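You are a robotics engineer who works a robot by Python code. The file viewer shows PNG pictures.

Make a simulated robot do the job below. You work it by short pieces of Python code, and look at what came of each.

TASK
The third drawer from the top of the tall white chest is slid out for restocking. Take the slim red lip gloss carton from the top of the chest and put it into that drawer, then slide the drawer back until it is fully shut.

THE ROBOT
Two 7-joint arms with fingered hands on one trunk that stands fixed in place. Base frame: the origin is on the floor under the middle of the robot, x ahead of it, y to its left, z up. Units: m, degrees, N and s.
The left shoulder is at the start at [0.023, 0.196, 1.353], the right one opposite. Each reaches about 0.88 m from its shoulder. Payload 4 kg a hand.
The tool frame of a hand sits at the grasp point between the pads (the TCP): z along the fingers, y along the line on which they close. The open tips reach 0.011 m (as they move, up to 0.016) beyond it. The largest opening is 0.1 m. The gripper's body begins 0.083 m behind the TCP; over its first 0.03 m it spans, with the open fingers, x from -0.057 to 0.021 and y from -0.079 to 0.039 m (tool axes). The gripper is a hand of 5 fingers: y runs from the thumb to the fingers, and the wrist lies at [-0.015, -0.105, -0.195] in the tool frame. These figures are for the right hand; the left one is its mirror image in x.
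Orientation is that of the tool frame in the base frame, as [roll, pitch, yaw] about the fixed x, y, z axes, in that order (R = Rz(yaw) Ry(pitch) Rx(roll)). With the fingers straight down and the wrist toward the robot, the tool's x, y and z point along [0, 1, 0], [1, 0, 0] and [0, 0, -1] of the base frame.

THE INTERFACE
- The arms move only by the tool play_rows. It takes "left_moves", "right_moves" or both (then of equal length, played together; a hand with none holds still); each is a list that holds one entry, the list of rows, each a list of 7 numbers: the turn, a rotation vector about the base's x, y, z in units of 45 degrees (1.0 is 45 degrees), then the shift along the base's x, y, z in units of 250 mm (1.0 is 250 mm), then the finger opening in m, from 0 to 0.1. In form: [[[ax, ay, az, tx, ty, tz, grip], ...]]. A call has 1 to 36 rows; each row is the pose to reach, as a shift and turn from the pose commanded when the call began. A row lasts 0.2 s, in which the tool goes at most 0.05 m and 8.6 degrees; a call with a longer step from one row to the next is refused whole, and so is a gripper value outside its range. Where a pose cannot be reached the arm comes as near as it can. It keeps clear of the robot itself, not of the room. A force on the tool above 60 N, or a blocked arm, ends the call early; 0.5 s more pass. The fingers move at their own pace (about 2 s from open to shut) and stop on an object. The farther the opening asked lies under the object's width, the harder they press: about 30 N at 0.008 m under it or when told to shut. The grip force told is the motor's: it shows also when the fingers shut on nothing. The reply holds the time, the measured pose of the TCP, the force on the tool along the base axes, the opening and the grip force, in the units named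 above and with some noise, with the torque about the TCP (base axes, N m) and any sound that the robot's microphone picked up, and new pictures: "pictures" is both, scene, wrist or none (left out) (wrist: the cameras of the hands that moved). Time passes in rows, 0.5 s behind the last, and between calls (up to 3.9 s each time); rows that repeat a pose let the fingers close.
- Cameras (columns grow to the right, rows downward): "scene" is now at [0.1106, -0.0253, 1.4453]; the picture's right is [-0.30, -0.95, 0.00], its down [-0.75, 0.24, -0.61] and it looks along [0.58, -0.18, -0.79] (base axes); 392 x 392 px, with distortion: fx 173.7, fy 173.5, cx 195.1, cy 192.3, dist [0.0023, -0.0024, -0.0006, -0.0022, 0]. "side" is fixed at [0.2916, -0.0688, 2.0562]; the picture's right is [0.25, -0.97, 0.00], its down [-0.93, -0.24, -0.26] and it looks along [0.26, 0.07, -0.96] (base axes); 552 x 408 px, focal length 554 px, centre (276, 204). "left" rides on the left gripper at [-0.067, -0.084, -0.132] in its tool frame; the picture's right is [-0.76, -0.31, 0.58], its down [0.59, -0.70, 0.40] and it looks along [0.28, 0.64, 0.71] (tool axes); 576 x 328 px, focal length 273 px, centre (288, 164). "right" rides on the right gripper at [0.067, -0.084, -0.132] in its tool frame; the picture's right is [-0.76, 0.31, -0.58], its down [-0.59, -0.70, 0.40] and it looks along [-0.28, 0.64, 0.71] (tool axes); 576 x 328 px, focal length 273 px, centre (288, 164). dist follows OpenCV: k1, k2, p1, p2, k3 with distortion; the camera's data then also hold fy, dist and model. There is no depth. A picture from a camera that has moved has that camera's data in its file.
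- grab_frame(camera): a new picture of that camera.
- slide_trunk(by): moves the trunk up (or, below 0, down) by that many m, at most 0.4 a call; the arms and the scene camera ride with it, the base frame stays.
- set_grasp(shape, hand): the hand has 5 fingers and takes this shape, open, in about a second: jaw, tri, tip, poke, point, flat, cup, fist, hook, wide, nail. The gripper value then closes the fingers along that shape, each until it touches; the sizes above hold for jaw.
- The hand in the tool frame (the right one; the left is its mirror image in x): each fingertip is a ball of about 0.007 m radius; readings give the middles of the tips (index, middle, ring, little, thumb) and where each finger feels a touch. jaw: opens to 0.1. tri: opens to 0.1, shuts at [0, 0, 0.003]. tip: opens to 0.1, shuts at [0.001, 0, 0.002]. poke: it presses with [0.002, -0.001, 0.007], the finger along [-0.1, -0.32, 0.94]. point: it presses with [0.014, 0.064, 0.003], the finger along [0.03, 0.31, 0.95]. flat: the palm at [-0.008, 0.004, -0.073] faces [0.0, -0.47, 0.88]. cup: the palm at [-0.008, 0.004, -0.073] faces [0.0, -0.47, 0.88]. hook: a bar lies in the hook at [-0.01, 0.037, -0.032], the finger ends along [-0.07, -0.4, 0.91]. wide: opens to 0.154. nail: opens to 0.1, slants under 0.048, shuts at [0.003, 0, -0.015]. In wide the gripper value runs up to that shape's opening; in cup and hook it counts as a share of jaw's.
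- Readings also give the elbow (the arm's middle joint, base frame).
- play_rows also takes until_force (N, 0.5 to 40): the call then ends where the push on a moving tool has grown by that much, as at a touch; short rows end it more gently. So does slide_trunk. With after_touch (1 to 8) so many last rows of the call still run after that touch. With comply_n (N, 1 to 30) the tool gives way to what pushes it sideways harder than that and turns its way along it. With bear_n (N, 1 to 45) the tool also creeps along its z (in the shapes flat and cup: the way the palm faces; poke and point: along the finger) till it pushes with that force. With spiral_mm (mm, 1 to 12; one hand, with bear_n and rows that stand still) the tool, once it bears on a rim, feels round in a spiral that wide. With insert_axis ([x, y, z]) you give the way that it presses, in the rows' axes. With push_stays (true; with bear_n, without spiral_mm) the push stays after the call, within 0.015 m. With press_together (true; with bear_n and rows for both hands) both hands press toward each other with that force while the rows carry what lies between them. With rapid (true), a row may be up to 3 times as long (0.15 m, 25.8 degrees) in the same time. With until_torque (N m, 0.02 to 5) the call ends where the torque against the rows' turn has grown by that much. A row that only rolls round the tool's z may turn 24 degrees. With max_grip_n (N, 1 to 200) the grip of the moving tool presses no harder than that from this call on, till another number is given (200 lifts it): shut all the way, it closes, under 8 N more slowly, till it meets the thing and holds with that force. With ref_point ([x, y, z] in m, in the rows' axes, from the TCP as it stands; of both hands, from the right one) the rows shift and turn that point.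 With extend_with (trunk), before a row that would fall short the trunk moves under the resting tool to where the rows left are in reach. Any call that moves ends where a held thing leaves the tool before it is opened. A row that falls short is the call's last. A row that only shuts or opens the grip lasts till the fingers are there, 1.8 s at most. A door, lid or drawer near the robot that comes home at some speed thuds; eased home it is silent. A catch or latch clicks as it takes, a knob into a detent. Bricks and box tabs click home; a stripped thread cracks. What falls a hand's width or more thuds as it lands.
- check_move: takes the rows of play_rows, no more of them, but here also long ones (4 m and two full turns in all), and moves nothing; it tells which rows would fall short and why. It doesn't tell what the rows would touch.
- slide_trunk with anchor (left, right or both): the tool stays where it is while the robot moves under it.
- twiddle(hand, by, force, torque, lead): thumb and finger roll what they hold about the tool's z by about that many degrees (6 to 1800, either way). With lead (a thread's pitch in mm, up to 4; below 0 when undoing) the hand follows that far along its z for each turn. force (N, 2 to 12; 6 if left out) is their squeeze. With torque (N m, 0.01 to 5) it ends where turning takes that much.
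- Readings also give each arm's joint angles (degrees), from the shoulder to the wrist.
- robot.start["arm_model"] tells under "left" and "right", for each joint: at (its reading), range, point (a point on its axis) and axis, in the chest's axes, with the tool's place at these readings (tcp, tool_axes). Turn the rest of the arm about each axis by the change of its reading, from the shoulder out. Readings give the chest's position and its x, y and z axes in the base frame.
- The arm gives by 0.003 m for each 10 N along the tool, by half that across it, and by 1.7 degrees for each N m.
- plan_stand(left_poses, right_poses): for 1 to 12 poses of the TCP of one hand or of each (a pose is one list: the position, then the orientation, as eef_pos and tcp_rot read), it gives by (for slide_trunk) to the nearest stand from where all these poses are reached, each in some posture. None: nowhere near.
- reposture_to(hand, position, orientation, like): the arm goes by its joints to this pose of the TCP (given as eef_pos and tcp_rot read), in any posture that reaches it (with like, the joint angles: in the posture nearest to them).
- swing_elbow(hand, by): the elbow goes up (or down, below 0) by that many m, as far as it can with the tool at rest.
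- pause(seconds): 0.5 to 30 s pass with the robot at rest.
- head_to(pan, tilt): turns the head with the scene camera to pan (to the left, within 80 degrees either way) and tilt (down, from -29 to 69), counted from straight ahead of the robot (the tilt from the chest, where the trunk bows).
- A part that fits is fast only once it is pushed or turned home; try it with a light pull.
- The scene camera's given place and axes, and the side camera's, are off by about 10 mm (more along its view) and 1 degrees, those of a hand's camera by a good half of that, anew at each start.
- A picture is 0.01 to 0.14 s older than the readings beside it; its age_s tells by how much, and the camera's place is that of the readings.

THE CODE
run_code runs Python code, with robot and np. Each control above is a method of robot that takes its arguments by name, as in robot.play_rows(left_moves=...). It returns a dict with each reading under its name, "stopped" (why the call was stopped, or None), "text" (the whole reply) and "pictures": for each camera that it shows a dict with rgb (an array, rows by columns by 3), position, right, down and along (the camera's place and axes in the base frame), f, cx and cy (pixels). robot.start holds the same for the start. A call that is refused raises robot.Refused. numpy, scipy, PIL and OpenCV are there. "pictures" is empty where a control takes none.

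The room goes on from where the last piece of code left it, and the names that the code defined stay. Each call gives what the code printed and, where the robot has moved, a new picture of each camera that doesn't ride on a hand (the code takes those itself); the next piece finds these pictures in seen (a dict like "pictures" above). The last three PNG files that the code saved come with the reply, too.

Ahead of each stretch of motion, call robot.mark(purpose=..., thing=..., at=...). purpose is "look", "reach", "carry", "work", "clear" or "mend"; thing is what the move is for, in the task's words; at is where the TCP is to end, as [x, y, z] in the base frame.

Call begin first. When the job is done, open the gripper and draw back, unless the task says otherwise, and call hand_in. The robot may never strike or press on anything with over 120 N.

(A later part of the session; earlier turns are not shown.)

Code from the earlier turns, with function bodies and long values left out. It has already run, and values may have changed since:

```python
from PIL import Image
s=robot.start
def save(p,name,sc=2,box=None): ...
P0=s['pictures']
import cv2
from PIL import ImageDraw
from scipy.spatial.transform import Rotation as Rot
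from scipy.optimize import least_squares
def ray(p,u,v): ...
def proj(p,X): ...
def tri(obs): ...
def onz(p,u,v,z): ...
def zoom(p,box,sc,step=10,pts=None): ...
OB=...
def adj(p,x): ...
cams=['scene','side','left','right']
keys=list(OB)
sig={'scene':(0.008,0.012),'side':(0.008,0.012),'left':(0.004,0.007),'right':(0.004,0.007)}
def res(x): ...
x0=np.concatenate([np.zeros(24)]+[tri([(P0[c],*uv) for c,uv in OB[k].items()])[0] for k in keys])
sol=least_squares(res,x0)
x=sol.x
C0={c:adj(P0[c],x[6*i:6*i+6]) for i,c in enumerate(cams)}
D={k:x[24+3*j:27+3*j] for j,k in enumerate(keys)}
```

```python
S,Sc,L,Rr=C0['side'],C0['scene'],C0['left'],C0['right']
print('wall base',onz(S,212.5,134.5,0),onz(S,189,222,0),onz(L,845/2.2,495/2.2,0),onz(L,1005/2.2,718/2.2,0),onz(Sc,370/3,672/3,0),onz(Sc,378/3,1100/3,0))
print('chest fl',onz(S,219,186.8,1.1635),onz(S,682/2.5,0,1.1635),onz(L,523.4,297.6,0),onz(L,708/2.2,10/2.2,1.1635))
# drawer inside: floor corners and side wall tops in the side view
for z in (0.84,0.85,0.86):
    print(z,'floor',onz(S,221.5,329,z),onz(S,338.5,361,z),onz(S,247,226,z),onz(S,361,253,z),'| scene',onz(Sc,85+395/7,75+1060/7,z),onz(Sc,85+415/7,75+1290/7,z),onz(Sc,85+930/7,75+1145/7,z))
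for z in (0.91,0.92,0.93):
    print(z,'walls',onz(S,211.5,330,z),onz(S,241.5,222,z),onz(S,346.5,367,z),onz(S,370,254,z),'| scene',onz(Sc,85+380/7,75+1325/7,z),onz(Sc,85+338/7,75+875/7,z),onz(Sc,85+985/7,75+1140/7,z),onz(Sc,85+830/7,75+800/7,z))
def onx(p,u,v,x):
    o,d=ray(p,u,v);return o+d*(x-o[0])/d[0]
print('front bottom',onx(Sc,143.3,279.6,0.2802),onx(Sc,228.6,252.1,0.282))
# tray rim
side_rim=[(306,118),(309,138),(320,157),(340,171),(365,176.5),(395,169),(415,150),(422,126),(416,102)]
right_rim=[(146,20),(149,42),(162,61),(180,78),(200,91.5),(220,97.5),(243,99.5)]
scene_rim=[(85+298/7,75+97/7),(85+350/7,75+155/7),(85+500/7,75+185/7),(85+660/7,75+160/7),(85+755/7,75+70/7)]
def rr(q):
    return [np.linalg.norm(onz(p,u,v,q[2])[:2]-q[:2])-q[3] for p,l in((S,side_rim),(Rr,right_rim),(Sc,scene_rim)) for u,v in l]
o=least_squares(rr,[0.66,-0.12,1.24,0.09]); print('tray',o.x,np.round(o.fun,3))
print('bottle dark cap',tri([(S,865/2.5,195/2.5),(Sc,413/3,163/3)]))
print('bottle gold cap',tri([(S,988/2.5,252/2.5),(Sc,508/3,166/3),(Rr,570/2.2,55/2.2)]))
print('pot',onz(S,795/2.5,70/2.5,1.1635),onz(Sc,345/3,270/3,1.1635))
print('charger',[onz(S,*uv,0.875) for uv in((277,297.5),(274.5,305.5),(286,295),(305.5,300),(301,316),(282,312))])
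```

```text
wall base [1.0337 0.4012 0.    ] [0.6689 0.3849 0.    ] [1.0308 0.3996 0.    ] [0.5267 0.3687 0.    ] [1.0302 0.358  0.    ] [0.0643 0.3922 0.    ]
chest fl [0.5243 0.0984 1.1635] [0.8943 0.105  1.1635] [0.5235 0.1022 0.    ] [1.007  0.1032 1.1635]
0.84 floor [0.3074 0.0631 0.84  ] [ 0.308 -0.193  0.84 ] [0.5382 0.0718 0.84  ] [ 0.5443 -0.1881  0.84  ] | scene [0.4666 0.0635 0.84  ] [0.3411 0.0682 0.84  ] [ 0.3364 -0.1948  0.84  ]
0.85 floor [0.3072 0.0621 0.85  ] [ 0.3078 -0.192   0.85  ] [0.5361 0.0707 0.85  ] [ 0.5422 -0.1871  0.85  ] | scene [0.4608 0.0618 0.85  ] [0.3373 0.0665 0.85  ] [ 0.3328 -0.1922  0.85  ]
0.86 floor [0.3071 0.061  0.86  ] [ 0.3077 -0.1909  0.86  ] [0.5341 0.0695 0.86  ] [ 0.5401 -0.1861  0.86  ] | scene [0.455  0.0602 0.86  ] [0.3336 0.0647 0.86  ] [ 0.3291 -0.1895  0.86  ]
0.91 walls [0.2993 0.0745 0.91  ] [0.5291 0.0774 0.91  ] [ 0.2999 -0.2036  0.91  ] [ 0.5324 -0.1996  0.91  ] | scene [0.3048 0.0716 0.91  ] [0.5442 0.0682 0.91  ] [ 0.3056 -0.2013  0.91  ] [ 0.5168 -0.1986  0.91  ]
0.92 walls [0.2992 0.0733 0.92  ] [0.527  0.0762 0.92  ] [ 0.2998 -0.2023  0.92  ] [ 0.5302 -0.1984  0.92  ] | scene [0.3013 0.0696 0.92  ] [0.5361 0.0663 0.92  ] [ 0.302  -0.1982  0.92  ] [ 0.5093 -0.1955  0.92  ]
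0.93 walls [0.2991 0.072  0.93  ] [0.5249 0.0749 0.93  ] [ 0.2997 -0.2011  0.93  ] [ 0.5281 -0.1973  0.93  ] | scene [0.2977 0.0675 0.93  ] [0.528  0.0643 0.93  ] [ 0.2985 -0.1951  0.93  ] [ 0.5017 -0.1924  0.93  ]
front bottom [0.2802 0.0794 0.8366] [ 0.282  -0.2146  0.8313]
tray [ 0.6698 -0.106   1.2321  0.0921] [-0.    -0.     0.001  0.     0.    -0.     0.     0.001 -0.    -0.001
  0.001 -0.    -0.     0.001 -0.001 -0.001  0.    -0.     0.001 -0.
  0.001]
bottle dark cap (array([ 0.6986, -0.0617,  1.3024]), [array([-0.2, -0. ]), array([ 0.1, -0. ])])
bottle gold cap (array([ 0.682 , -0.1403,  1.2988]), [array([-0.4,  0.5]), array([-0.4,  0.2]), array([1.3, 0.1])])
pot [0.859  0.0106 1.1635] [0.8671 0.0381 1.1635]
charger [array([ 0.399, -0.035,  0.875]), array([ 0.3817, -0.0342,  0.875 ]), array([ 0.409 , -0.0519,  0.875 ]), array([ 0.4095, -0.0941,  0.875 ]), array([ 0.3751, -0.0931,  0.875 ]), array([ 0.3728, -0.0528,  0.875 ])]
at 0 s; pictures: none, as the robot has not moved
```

```python
AM=s['arm_model']
def fk(q,hand='left',st=s,allp=False):
    m=AM[hand]; T=np.eye(4); pts=[]
    for i in range(7):
        a=np.array(m['axis'][i]);a/=np.linalg.norm(a);p=np.array(m['point'][i])
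        pts.append(T[:3,:3]@p+T[:3,3])
        R=Rot.from_rotvec(a*np.radians(q[i]-m['at'][i])).as_matrix()
        A=np.eye(4);A[:3,:3]=R;A[:3,3]=p-R@p;T=T@A
    Cx=np.array(st['chest axes']).T; c=np.array(st['chest position'])
    pos=c+Cx@(T[:3,:3]@np.array(m['tcp'])+T[:3,3]); R=Cx@T[:3,:3]@np.array(m['tool_axes']).T
    if allp: return pos,R,[c+Cx@p for p in pts]
    return pos,R
print(fk(s['left_joint angles'],allp=True))
def RofE(e): return Rot.from_euler('xyz',e,degrees=True).as_matrix()
def EofR(R): return Rot.from_matrix(R).as_euler('xyz',degrees=True)
# finger outline in tool frame from left cam
Rt=RofE(s['left_tcp_rot']); pt=np.array(s['left_eef_pos'])
def tool_on_x(p,u,v,xt,Rt,pt):
    o,d=ray(p,u,v); o=Rt.T@(o-pt); d=Rt.T@d; return o+d*(xt-o[0])/d[0]
print('tip proj',[proj(L,pt+Rt@np.array(t))*2.2 for t in s['left_fingertips']])
for n,uv,xt in(('tip',(603,328),-0.0063),('joint hole',(553,277),-0.015),('mcp outer',(447,210),-0.008),('prox outer',(500,232),-0.007),('knuckle',(400,185),-0.005)):
    print(n,tool_on_x(L,uv[0]/2.2,uv[1]/2.2,xt,Rt,pt))
def Rg(yaw,pitch=0,roll=0):
    # yaw: heading of tool x; pitch: lean of the wrist toward -tool x; roll: lean of wrist toward thumb side
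    return Rot.from_euler('z',yaw,degrees=True).as_matrix()@Rot.from_euler('y',-pitch,degrees=True).as_matrix()@Rot.from_euler('x',180-roll,degrees=True).as_matrix()
print(Rg(-8,20,8))
def rows_from(p0,R0,poses):
    return [[*(Rot.from_matrix(R@R0.T).as_rotvec(degrees=True)/45),*((np.array(p)-p0)/0.25),g] for p,R,g in poses]
for pitch,roll in((0,0),(15,0),(20,8),(30,0)):
    R=Rg(-8,pitch,roll)
    r=robot.check_move(left_moves=[[[float(a) for a in row] for row in rows_from(pt,Rt,[([0.61,0.06,1.27],R,0.05),([0.63,0.041,1.175],R,0.05)])]])
    print(pitch,roll,r['text'], [k for k in r])
```

```text
(array([0.5733, 0.2467, 1.3181]), array([[ 0.0001,  0.9999, -0.0007],
       [ 1.    , -0.0001,  0.001 ],
       [ 0.001 , -0.0007, -0.9999]]), [array([0.0227, 0.1262, 1.3533]), array([0.0227, 0.1972, 1.3533]), array([0.1142, 0.1608, 1.3233]), array([0.3413, 0.0916, 1.2757]), array([0.4015, 0.1403, 1.348 ]), array([0.4683, 0.2615, 1.5131]), array([0.5014, 0.2615, 1.4692])])
tip proj [array([594.4479, 323.4265]), array([561.6072, 355.8109]), array([518.0645, 378.324 ]), array([444.0947, 391.3466]), array([721.1525, 701.5579])]
tip [-0.0063  0.0559  0.0052]
joint hole [-0.015   0.0442 -0.0325]
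mcp outer [-0.008   0.0561 -0.0611]
prox outer [-0.007   0.0686 -0.0392]
knuckle [-0.005   0.0588 -0.0726]
[[ 0.9305 -0.185   0.316 ]
 [-0.1308 -0.974  -0.185 ]
 [ 0.342   0.1308 -0.9305]]
0 0 left hand would fall short: row 1, 2 (row 1: joint 2, 6 at its end (1 is at the shoulder); short by 0.175 m and 89.0 degrees; another posture of the arm reaches the last pose; with extend_with the robot looks for a place from which the rows are in reach)
left fingertips at the last pose, as now bent (base frame): [[0.616, -0.013, 1.176], [0.632, -0.017, 1.172], [0.649, -0.02, 1.176], [0.665, -0.017, 1.197], [0.638, 0.098, 1.173]] ['stopped', 'text', 'left hand would fall short', 'left fingertips at the last pose, as now bent (base frame)', 'pictures']
15 0 left hand would fall short: row 1, 2 (row 1: joint 2, 6 at its end (1 is at the shoulder); short by 0.168 m and 85.0 degrees; another posture of the arm reaches the last pose; with extend_with the robot looks for a place from which the rows are in reach)
left fingertips at the last pose, as now bent (base frame): [[0.616, -0.013, 1.174], [0.633, -0.017, 1.175], [0.648, -0.02, 1.183], [0.658, -0.016, 1.207], [0.638, 0.098, 1.173]] ['stopped', 'text', 'left hand would fall short', 'left fingertips at the last pose, as now bent (base frame)', 'pictures']
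20 8 left hand would fall short: row 1, 2 (row 1: joint 2, 6 at its end (1 is at the shoulder); short by 0.168 m and 87.0 degrees; another posture of the arm reaches the last pose; with extend_with the robot looks for a place from which the rows are in reach)
left fingertips at the last pose, as now bent (base frame): [[0.614, -0.012, 1.181], [0.63, -0.017, 1.183], [0.645, -0.019, 1.193], [0.653, -0.012, 1.217], [0.641, 0.097, 1.165]] ['stopped', 'text', 'left hand would fall short', 'left fingertips at the last pose, as now bent (base frame)', 'pictures']
30 0 left hand would fall short: row 1, 2 (row 1: joint 2, 6 at its end (1 is at the shoulder); short by 0.151 m and 79.0 degrees; another posture of the arm reaches the last pose; with extend_with the robot looks for a place from which the rows are in reach)
left fingertips at the last pose, as now bent (base frame): [[0.617, -0.013, 1.173], [0.633, -0.017, 1.178], [0.645, -0.02, 1.19], [0.649, -0.015, 1.215], [0.639, 0.098, 1.173]] ['stopped', 'text', 'left hand would fall short', 'left fingertips at the last pose, as now bent (base frame)', 'pictures']
at 0 s; pictures: scene, side
```

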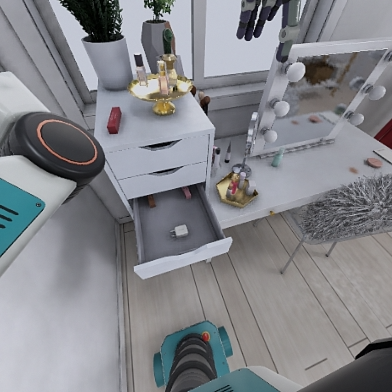

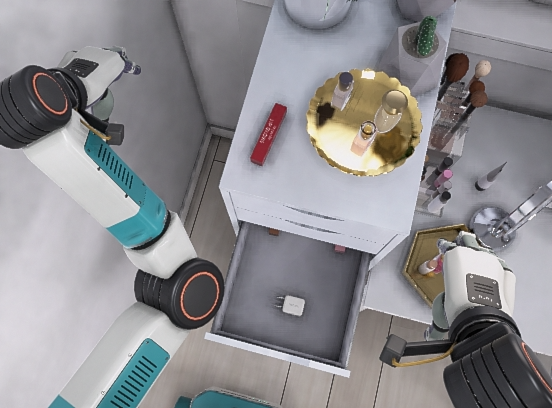

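```python
def ik(p,R,q0,hand='left',st=s,w=0.0005,margin=0.0):
    rg=np.array(AM[hand]['range'])
    lo,hi=rg[:,0]+margin,rg[:,1]-margin
    q0=np.clip(q0,lo+1e-3,hi-1e-3)
    def f(q):
        pp,RR=fk(q,hand,st)
        U,_,Vt=np.linalg.svd(RR);RR=U@Vt
        return np.concatenate([(pp-p)*10,Rot.from_matrix(RR@R.T).as_rotvec()*2,w*(q-q0)*0.05])
    o=least_squares(f,q0,bounds=(lo,hi),max_nfev=60)
    return o.x,np.linalg.norm(o.fun[:3])/10,np.degrees(np.linalg.norm(o.fun[3:6])/2)
rng=np.random.default_rng(0)
def sols(p,R,hand='left',n=60,st=s):
    rg=np.array(AM[hand]['range']);out=[]
    for i in range(n):
        q,e,a=ik(np.array(p),R,rng.uniform(rg[:,0],rg[:,1]),hand,st)
        if e<0.002 and a<1: out.append(q)
    out.sort(key=lambda q:(q[5]>0,q[2]))
    return out
import time;t0=time.time()
for q in sols([0.63,0.041,1.175],Rg(-8,20,5)):
    print(np.round(q),fk(q,allp=True)[2][3].round(3))
print(time.time()-t0)
print(robot.plan_stand(left_poses=[[0.63,0.041,1.175,*map(float,EofR(Rg(-8,20,5)))],[0.45,-0.01,0.865,*map(float,EofR(Rg(0,15,5)))]])['text'])
```

```text
[ 103.   29. -112.   70.  144.  -47.  -87.] [0.333 0.336 1.407]
[ 95.  30. -98.  70. 130. -52. -80.] [0.334 0.344 1.373]
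[ 86.  30. -82.  70. 116. -59. -74.] [0.334 0.344 1.335]
[ 66.  20. -41.  70.  83. -81. -70.] [0.331 0.298 1.238]
[ 64.  18. -37.  70.  79. -84. -71.] [0.331 0.288 1.229]
[ 62.  15. -31.  70.  74. -88. -72.] [0.33  0.274 1.218]
[ 61.  13. -27.  70.  71. -90. -73.] [0.33  0.263 1.211]
[ 59.   8. -18.  70.  62. -96. -75.] [0.328 0.236 1.199]
[ 118.  -23.  147.   70.  -88.  -78. -145.] [0.32  0.078 1.48 ]
[ 118.  -23.  147.   70.  -88.  -78. -145.] [0.32  0.078 1.48 ]
[ 118.  -23.  147.   70.  -88.  -78. -145.] [0.32  0.078 1.48 ]
[ 118.   17. -147.   70.   12.   43.   65.] [0.33  0.279 1.485]
[ 111.   24. -129.   70.  -14.   43.   81.] [0.332 0.315 1.449]
[ 95.  30. -97.  70. -51.  53. 101.] [0.334 0.344 1.371]
[ 88.  30. -85.  70. -63.  58. 105.] [0.334 0.345 1.34 ]
[ 86.  30. -82.  70. -65.  59. 106.] [0.334 0.344 1.334]
[ 80.  29. -70.  70. -74.  65. 108.] [0.333 0.338 1.305]
[ 77.  28. -64.  70. -79.  68. 109.] [0.333 0.333 1.291]
[  64.   18.  -35.   70. -102.   85.  109.] [0.331 0.284 1.226]
[  57.   -7.    5.   70. -142.  108.   94.] [0.325 0.158 1.192]
[118. -23. 147.  70.  92.  78.  35.] [0.32  0.078 1.48 ]
[118. -23. 147.  70.  92.  78.  35.] [0.32  0.078 1.48 ]
[118. -23. 147.  70.  92.  78.  35.] [0.32  0.078 1.48 ]
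11.800009965896606
by: 0.0
at 0 s; pictures: scene, side
```

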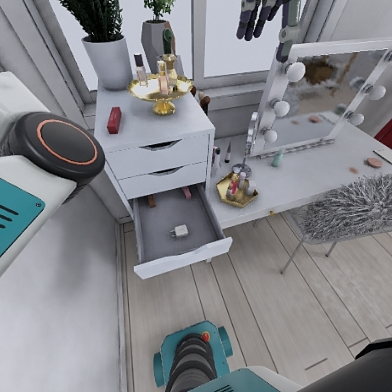

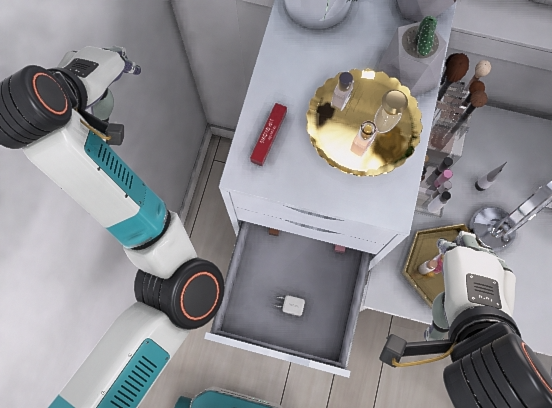

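```python
q_s=np.array(s['left_joint angles'])
cen=(D['c_fl']+D['c_fr']+D['c_nl']+D['c_nr'])/4; ax=(D['c_fl']+D['c_fr']-D['c_nl']-D['c_nr']); ax[2]=0; ax/=np.linalg.norm(ax)
yaw=np.degrees(np.arctan2(ax[1],ax[0])); print(cen,yaw)
RG=Rg(yaw,10,5); pG=cen-0.012*ax; pG[2]=1.18
pPre=pG+np.array([-0.01,0.022,0.065])
def ikel(p,R,q0,ey,st=s):
    rg=np.array(AM['left']['range']);lo,hi=rg[:,0],rg[:,1]
    def f(q):
        pp,RR,pts=fk(q,'left',st,True)
        return np.concatenate([(pp-p)*10,Rot.from_matrix(RR@R.T).as_rotvec()*2,[(pts[3][1]-ey)*0.3]])
    o=least_squares(f,np.clip(q0,lo+.01,hi-.01),bounds=(lo,hi),max_nfev=80); return o.x,np.linalg.norm(o.fun[:6])
for ey in(0.2,0.24,0.27,0.3):
    for nm,p,R in(('pre',pPre,RG),('grasp',pG,RG),('over',np.array([0.43,0.0,1.2]),Rg(0,10,5)),('place',np.array([0.435,-0.01,0.866]),Rg(0,10,5)),('pushA',np.array([0.245,-0.01,0.89]),Rg(-10,50,0)),('pushB',np.array([0.51,-0.01,0.89]),Rg(-10,50,0))):
        q,e=ikel(p,R,[61,13,-27,70,71,-90,-73],ey); pts=fk(q,allp=True)[2]
        print(ey,nm,np.round(q),round(e,3),pts[3].round(3),pts[5].round(3))
qPre,_=ikel(pPre,RG,[61,13,-27,70,71,-90,-73],0.27)
for t in np.linspace(0,1,11):
    p,R,pts=fk(q_s+(qPre-q_s)*t,allp=True); print(round(t,1),p.round(3),EofR(R).round(),pts[3].round(3),pts[5].round(3))
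```

```text
[0.6325 0.041  1.1837] -7.936297222274491
0.2 pre [  68.    1.   -3.   64.   52. -115.  -71.] 0.0 [0.35  0.2   1.247] [0.61  0.188 1.43 ]
0.2 grasp [  63.    1.   -8.   62.   54. -107.  -74.] 0.0 [0.34  0.2   1.218] [0.62  0.166 1.365]
0.2 over [  42.    4.  -16.  117.   60. -115.  -34.] 0.0 [0.27  0.211 1.114] [0.413 0.122 1.385]
0.2 place [ 11.   2. -16.  91.  43. -80. -77.] 0.0 [0.113 0.2   1.021] [0.418 0.112 1.051]
0.2 pushA [ -40.    2.  -16.  127.   40.  -47. -125.] 0.0 [-0.178  0.2    1.073] [0.126 0.118 1.027]
0.2 pushB [   6.    2.  -15.   93.   45.  -54. -114.] 0.0 [0.083 0.2   1.014] [0.391 0.118 1.027]
0.24 pre [  69.    9.  -17.   64.   67. -107.  -66.] 0.0 [0.35  0.24  1.254] [0.61  0.188 1.43 ]
0.24 grasp [ 65.   9. -23.  62.  69. -99. -70.] 0.0 [0.342 0.24  1.23 ] [0.62  0.166 1.365]
0.24 over [  43.    9.  -20.  117.   65. -110.  -31.] 0.0 [0.275 0.24  1.123] [0.413 0.122 1.385]
0.24 place [ 14.   9. -25.  91.  49. -74. -71.] 0.0 [0.127 0.24  1.028] [0.418 0.112 1.051]
0.24 pushA [ -38.    9.  -21.  127.   37.  -42. -116.] 0.0 [-0.165  0.24   1.068] [0.126 0.118 1.027]
0.24 pushB [   8.    9.  -23.   93.   48.  -48. -107.] 0.0 [0.097 0.24  1.02 ] [0.391 0.118 1.027]
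0.27 pre [  71.   15.  -28.   64.   79. -101.  -64.] 0.0 [0.349 0.27  1.268] [0.61  0.188 1.43 ]
0.27 grasp [ 68.  15. -36.  62.  81. -92. -68.] 0.0 [0.343 0.27  1.249] [0.62  0.166 1.365]
0.27 over [  46.   14.  -25.  117.   69. -104.  -29.] 0.0 [0.28  0.27  1.136] [0.413 0.122 1.385]
0.27 place [ 17.  15. -32.  91.  54. -69. -66.] 0.0 [0.142 0.27  1.038] [0.418 0.112 1.051]
0.27 pushA [ -35.   14.  -25.  127.   34.  -38. -108.] 0.0 [-0.151  0.27   1.065] [0.126 0.118 1.027]
0.27 pushB [  11.   15.  -30.   93.   50.  -43. -100.] 0.0 [0.111 0.27  1.028] [0.391 0.118 1.027]
0.3 pre [ 76.  21. -43.  64.  91. -93. -64.] 0.0 [0.346 0.3   1.293] [0.61  0.188 1.43 ]
0.3 grasp [ 75.  22. -54.  62.  97. -82. -68.] 0.0 [0.344 0.3   1.282] [0.62  0.166 1.365]
0.3 over [ 49.  20. -30. 117.  73. -98. -26.] 0.0 [0.284 0.3   1.154] [0.413 0.122 1.385]
0.3 place [ 22.  21. -41.  91.  59. -62. -61.] 0.0 [0.161 0.3   1.055] [0.418 0.112 1.051]
0.3 pushA [-32.  20. -30. 127.  29. -35. -99.] 0.0 [-0.133  0.3    1.064] [0.126 0.118 1.027]
0.3 pushB [ 16.  21. -39.  93.  50. -37. -93.] 0.0 [0.13  0.3   1.043] [0.391 0.118 1.027]
0.0 [0.573 0.247 1.318] [-180.   -0.   90.] [0.341 0.092 1.276] [0.468 0.261 1.513]
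0.1 [0.601 0.229 1.345] [174.  -6.  79.] [0.347 0.109 1.275] [0.479 0.248 1.529]
0.2 [0.623 0.206 1.365] [171. -13.  68.] [0.351 0.127 1.275] [0.49  0.233 1.54 ]
0.3 [0.639 0.178 1.376] [170. -18.  57.] [0.354 0.145 1.274] [0.502 0.218 1.546]
0.4 [0.649 0.15  1.376] [172. -23.  46.] [0.356 0.163 1.273] [0.516 0.203 1.545]
0.5 [0.653 0.122 1.367] [174. -25.  34.] [0.357 0.18  1.273] [0.531 0.19  1.539]
0.6 [0.652 0.099 1.349] [177. -25.  22.] [0.357 0.198 1.272] [0.547 0.18  1.527]
0.7 [0.647 0.081 1.326] [179. -23.  12.] [0.357 0.216 1.271] [0.564 0.174 1.509]
0.8 [0.637 0.069 1.299] [179. -20.   3.] [0.355 0.234 1.27 ] [0.58  0.173 1.487]
0.9 [0.625 0.064 1.271] [178. -15.  -3.] [0.352 0.252 1.269] [0.596 0.177 1.46 ]
1.0 [0.611 0.065 1.245] [175. -10.  -8.] [0.349 0.27  1.268] [0.61  0.188 1.43 ]
at 0 s; pictures: none, as the robot has not moved
```

```python
def fl(rows): return [[[float(a) for a in r] for r in rows]]
def orth(R):
    U,_,Vt=np.linalg.svd(R);return U@Vt
pPre=pG+np.array([-0.012,0.022,0.07])
qPre,_=ikel(pPre,RG,[61,13,-27,70,71,-90,-73],0.26)
N=20
poses=[]
p_f0,R_f0=fk(q_s)
for i in range(1,N+1):
    u=i/N; t=u*u*(3-2*u)*0.6+0.4*u
    p,R=fk(q_s+(qPre-q_s)*t); p=p+(pt-p_f0)*(1-t)
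    poses.append((p,orth(R),0.1+(0.042-0.1)*min(1,u*1.4)))
poses[-1]=(pPre,RG,0.042)
def steps(p0,R0,poses):
    o=[];pp,RR=p0,R0
    for p,R,g in poses:
        o.append((round(np.linalg.norm(p-pp),3),round(np.degrees(Rot.from_matrix(R@RR.T).magnitude()),1)));pp,RR=np.array(p),R
    return o
print(steps(pt,Rt,poses))
rows1=rows_from(pt,Rt,poses)
print(robot.check_move(left_moves=fl(rows1))['text'])
more=[(pG,RG,0.042),(pG+[0,0,0.05],RG,0.01),(np.array([0.44,0.01,1.22]),Rg(0,10,5),0.01),(np.array([0.43,-0.01,1.0]),Rg(0,10,5),0.01),(np.array([0.435,-0.01,0.866]),Rg(0,10,5),0.01),(np.array([0.42,-0.01,0.98]),Rg(0,15,5),0.04),(np.array([0.25,-0.01,0.98]),Rg(-10,40,0),0.02),(np.array([0.245,-0.01,0.895]),Rg(-10,50,0),0.02),(np.array([0.51,-0.01,0.895]),Rg(-10,50,0),0.02)]
print(robot.check_move(left_moves=fl(rows_from(pt,Rt,poses+more)))['text'])
```

```text
[(np.float64(0.01), np.float64(3.3)), (np.float64(0.013), np.float64(4.4)), (np.float64(0.015), np.float64(5.3)), (np.float64(0.017), np.float64(6.0)), (np.float64(0.018), np.float64(6.6)), (np.float64(0.018), np.float64(7.0)), (np.float64(0.018), np.float64(7.3)), (np.float64(0.018), np.float64(7.4)), (np.float64(0.018), np.float64(7.3)), (np.float64(0.018), np.float64(7.1)), (np.float64(0.018), np.float64(6.9)), (np.float64(0.018), np.float64(6.5)), (np.float64(0.018), np.float64(6.0)), (np.float64(0.017), np.float64(5.5)), (np.float64(0.016), np.float64(5.0)), (np.float64(0.015), np.float64(4.4)), (np.float64(0.013), np.float64(3.9)), (np.float64(0.011), np.float64(3.2)), (np.float64(0.009), np.float64(2.6)), (np.float64(0.007), np.float64(1.9))]
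every row is in reach
left fingertips at the last pose, as now bent (base frame): [[0.594, 0.011, 1.254], [0.611, 0.007, 1.253], [0.627, 0.004, 1.26], [0.639, 0.009, 1.283], [0.617, 0.121, 1.243]]
every row is in reach
left fingertips at the last pose, as now bent (base frame): [[0.496, -0.063, 0.891], [0.51, -0.068, 0.901], [0.517, -0.07, 0.917], [0.512, -0.064, 0.942], [0.522, 0.047, 0.894]]
at 0 s; pictures: scene, side
```

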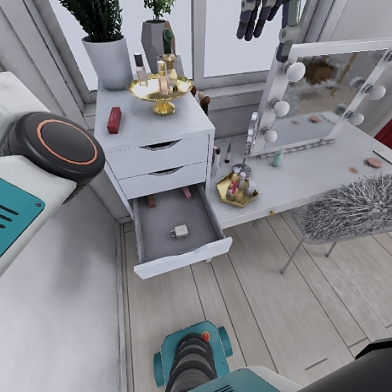

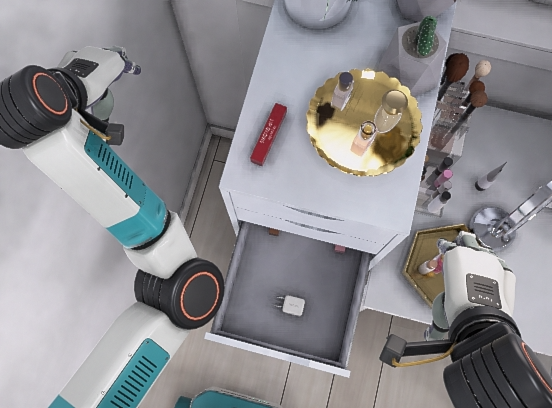

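```python
pA=pG+np.array([-0.012,0.032,0.09])
qA,e=ikel(pA,RG,[61,13,-27,70,71,-90,-73],0.265); print(pA,qA.round(1),e)
for t in np.linspace(0,1,6):
    p,R,pts=fk(q_s+(qA-q_s)*t,allp=True); print(round(t,1),p.round(3),pts[3].round(3))
assert e<0.01 and qA[5]>-112
robot.mark(purpose='reach',thing='slim red lip gloss carton',at=[float(a) for a in pG])
r=robot.reposture_to(hand='left',position=[float(a) for a in pA],orientation=[float(a) for a in EofR(RG)],like=[float(a) for a in qA])
print(r['text']); last=r
g=robot.grab_frame(camera='left'); LA=g['pictures']['left']; print({k:v for k,v in LA.items() if k!='rgb'})
save(LA,'left.png',2.2)
```

```text
[0.6086 0.0746 1.27  ] [  73.1   13.5  -24.2   63.2   76.3 -104.8  -63.9] 1.1676108128769813e-13
0.0 [0.573 0.247 1.318] [0.341 0.092 1.276]
0.2 [0.621 0.206 1.364] [0.351 0.126 1.276]
0.4 [0.645 0.154 1.376] [0.357 0.161 1.277]
0.6 [0.647 0.107 1.356] [0.359 0.195 1.277]
0.8 [0.633 0.079 1.314] [0.357 0.23  1.278]
1.0 [0.609 0.075 1.27 ] [0.352 0.265 1.278]
t: 3.4
left_eef_pos: [0.6109, 0.0758, 1.2692]
left_tcp_rot: [174.9, -9.9, -7.8]
left_ft_force: [-0.5, 0.0, 0.0]
left_torque: [0.0, 0.03, 0.02]
left_opening: 0.0998
left_finger_force: 0.0
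left_shape: jaw
left_fingertips: [[-0.0063, 0.0549, 0.0002], [0.0116, 0.0573, 0.0043], [0.0285, 0.0581, 0.0002], [0.0427, 0.0545, -0.021], [0.0, -0.0582, 0.0026]]
left_joint angles: [76.4, 19.2, -36.2, 63.3, 87.4, -98.0, -62.9]
left_elbow: [0.3497, 0.2907, 1.296]
right_eef_pos: [0.4168, -0.2385, 1.3707]
right_tcp_rot: [-179.9, 0.0, 90.1]
right_ft_force: [0.2, 0.2, 0.6]
right_torque: [0.01, 0.03, -0.01]
right_opening: 0.0995
right_finger_force: 0.0
right_shape: jaw
right_fingertips: [[0.006, 0.0548, -0.0005], [-0.0113, 0.0571, 0.0041], [-0.0282, 0.057, 0.0011], [-0.0426, 0.0533, -0.0209], [0.0001, -0.0576, 0.0032]]
right_joint angles: [-1.4, 130.9, 24.8, 124.3, -73.4, 56.2, -128.3]
right_elbow: [0.0576, -0.4459, 1.5878]
trunk travel left (down, up): [-0.55, 0.197]
chest position: [0.0033, 0.0009, 1.3536]
chest axes: [[0.9999, 0.0, -0.0111], [0.0, 1.0, 0.0001], [0.0111, -0.0001, 0.9999]]
head pan, tilt: [-17.4, 52.2]
{'position': array([0.5363, 0.1809, 1.3788]), 'right': array([-0.5993,  0.3426, -0.7235]), 'down': array([ 0.7463,  0.566 , -0.3503]), 'along': array([ 0.2895, -0.7499, -0.5948]), 'f': 272.6, 'cx': 288.0, 'cy': 164.0, 'age_s': 0.055}
at 3 s; pictures: scene, side, left.png
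```

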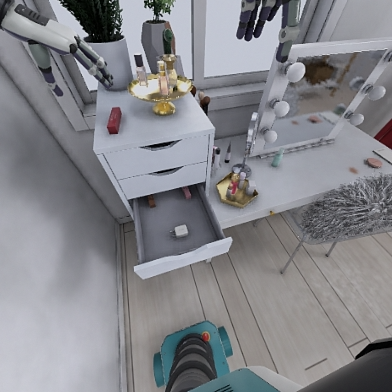

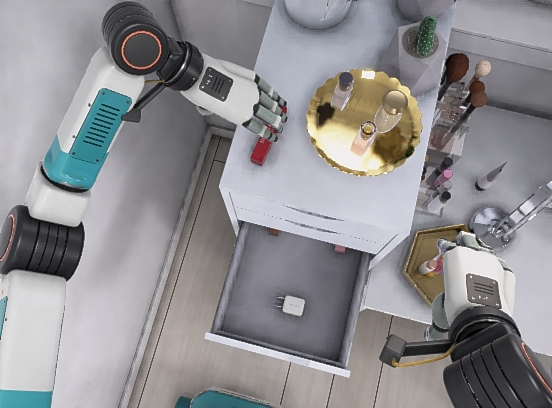

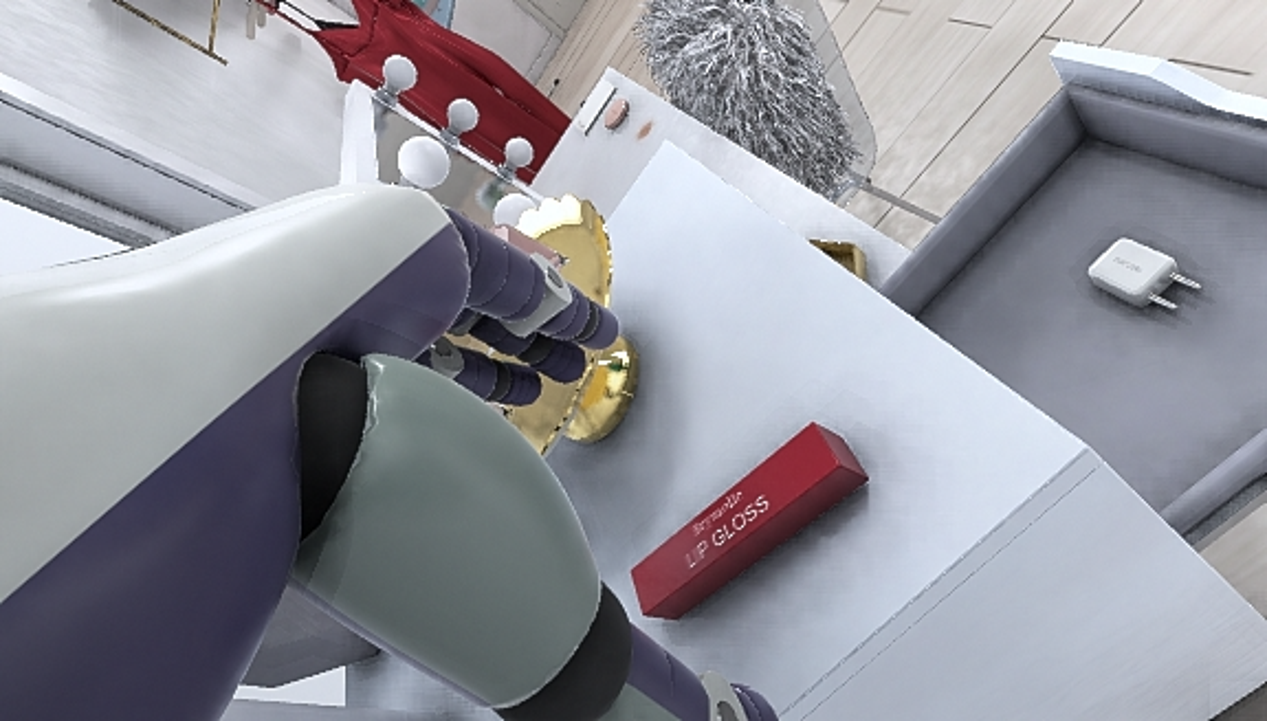

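```python
P1=dict(seen)
def mount(pnew,pref=P0['left'],cref=None):
    cref=cref or C0['left']
    B0=np.array([pref['right'],pref['down'],pref['along']]).T; Bc=np.array([cref['right'],cref['down'],cref['along']]).T
    B1=np.array([pnew['right'],pnew['down'],pnew['along']]).T
    q=dict(pnew); Bn=B1@B0.T@Bc; q['right'],q['down'],q['along']=Bn.T
    q['position']=pnew['position']+B1@B0.T@(cref['position']-pref['position']); return q
LAa=mount(LA)
zoom(LAa,(270,10,576,300),4,pts=[proj(LAa,D[k]) for k in D]).save('a.png')
zoom(P1['side'],(0,100,260,408),4).save('b.png')
zoom(P1['scene'],(0,0,200,392),3.5).save('c.png')
```

```text
at 3 s; pictures: a.png, b.png, c.png
```

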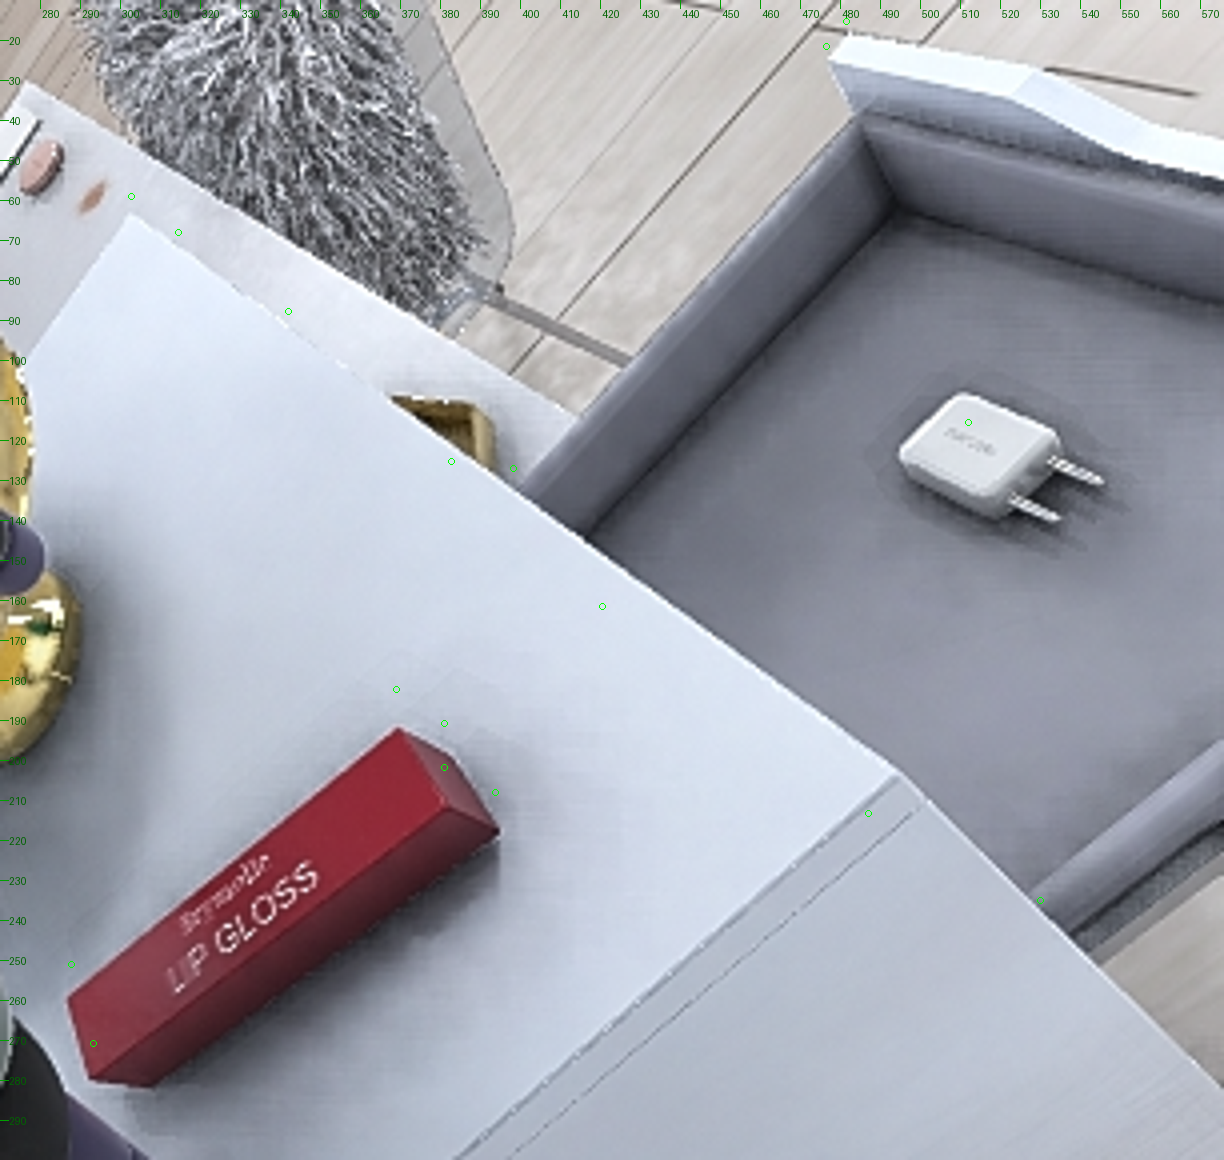

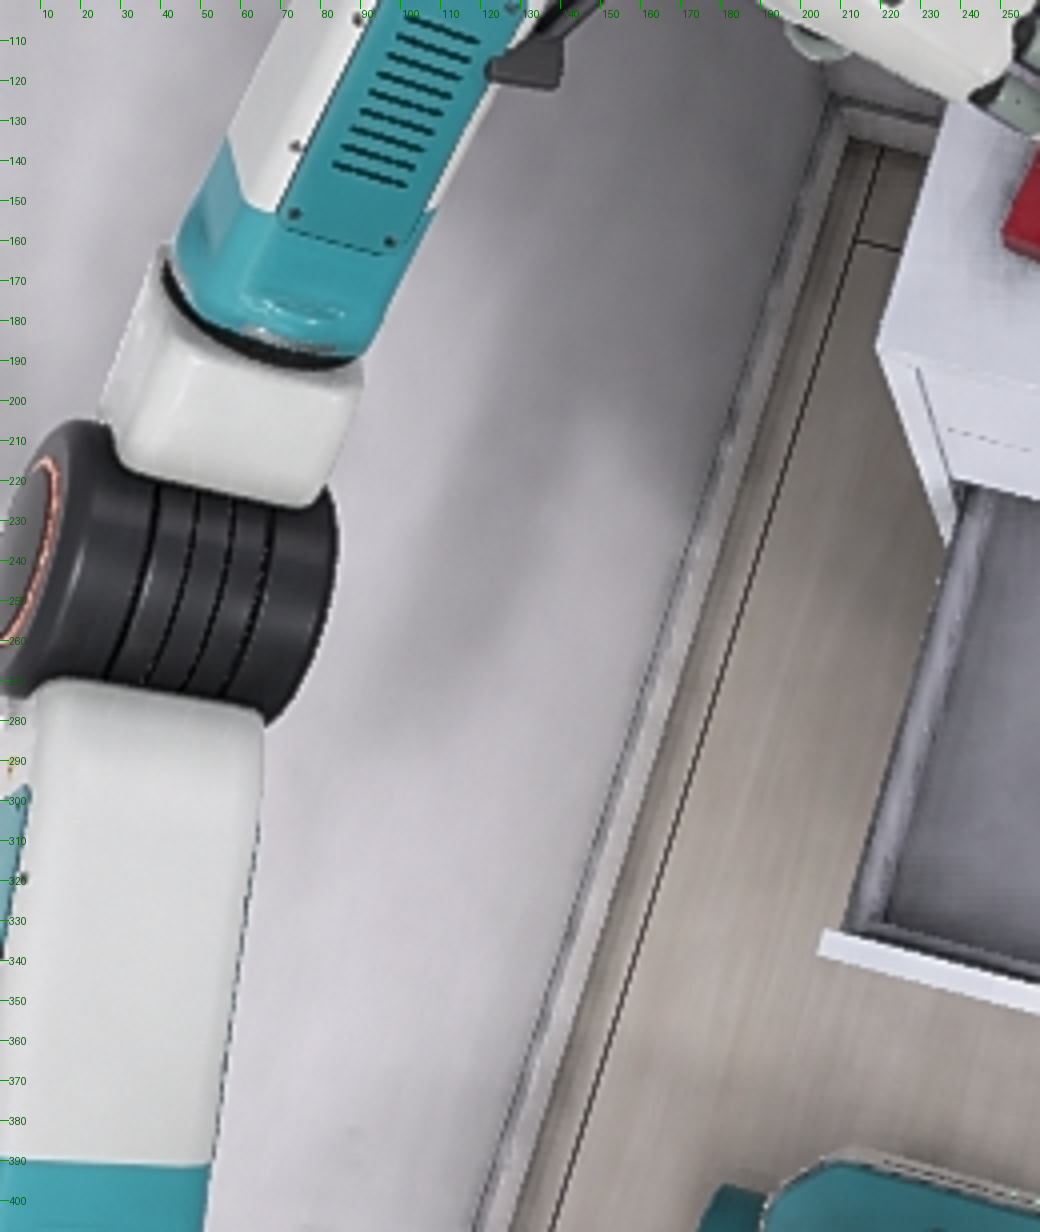

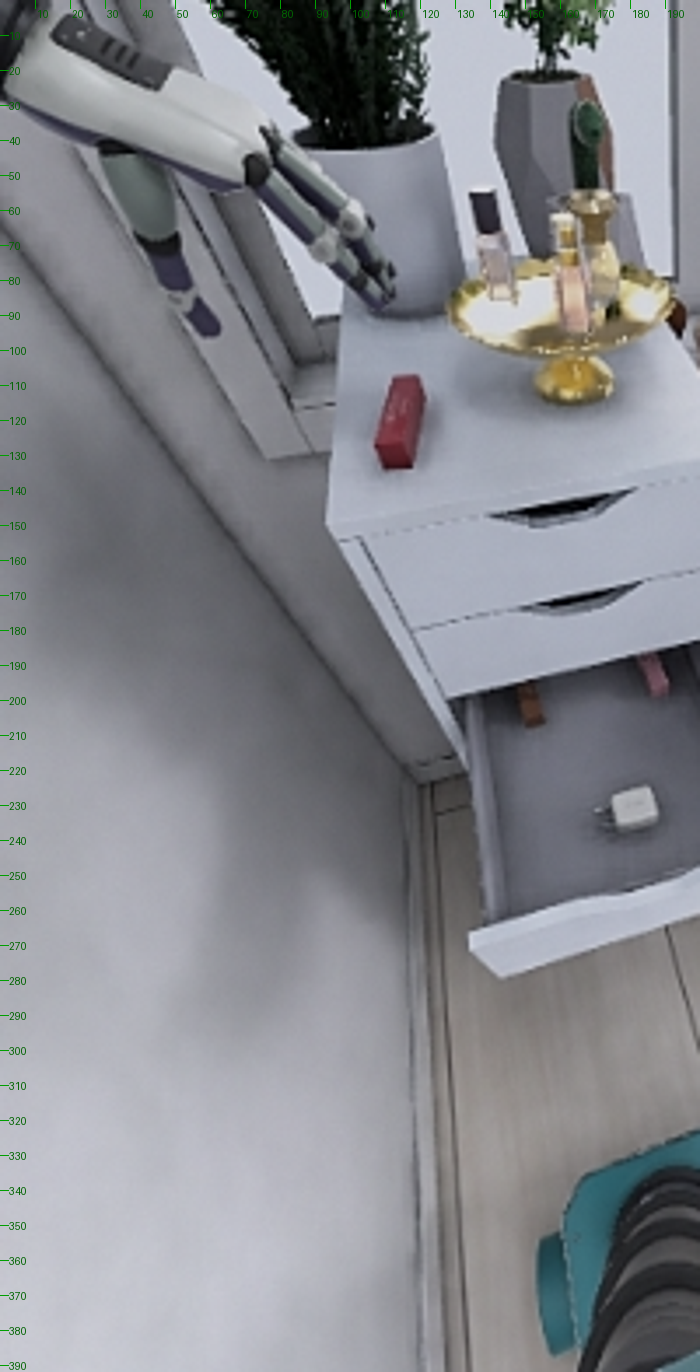

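```python
a=zoom(LA,(215,110,295,195),8); b=zoom(P0['right'],(280,110,360,195),8)
im=Image.new('RGB',(1280,680)); im.paste(a,(0,0)); im.paste(b,(640,0)); im.save('a.png')
a=zoom(P1['scene'],(40,45,125,105),8); b=zoom(P1['scene'],(230,0,305,70),8)
im=Image.new('RGB',(1280,560)); im.paste(a,(0,0)); im.paste(b,(680,0)); im.save('b.png')
def tips(st,h):
    R=RofE(st[h+'_tcp_rot']);return [np.array(st[h+'_eef_pos'])+R@np.array(t) for t in st[h+'_fingertips']]
print('L raw',[proj(LA,t).round(1) for t in tips(last,'left')])
print('R raw',[proj(P0['right'],t).round(1) for t in tips(s,'right')])
print('scene L',[proj(P1['scene'],t).round(1) for t in tips(last,'left')]);print('scene R',[proj(P1['scene'],t).round(1) for t in tips(last,'right')])
print(P1['scene']['position'],P0['scene']['position'],P1['scene']['along'],P0['scene']['along'])
```

```text
L raw [array([269.4, 153.7]), array([254.7, 168. ]), array([235.2, 178. ]), array([201.5, 182.4]), array([326.1, 324.1])]
R raw [array([305. , 149.6]), array([318.8, 163.8]), array([337.1, 175.2]), array([371.5, 179.1]), array([247.2, 316.1])]
scene L [array([114.1,  87. ]), array([116.2,  84.1]), array([116.1,  78.3]), array([110.7,  65.9]), array([67.1, 93.8])]
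scene R [array([245.4,  37. ]), array([252.8,  39.4]), array([261.4,  36.6]), array([273.6,  19.8]), array([285.8,  58.4])]
[ 0.1107 -0.0253  1.4457] [ 0.1106 -0.0253  1.4453] [ 0.5846 -0.1832 -0.7903] [ 0.5847 -0.1832 -0.7903]
at 3 s; pictures: a.png, b.png
```

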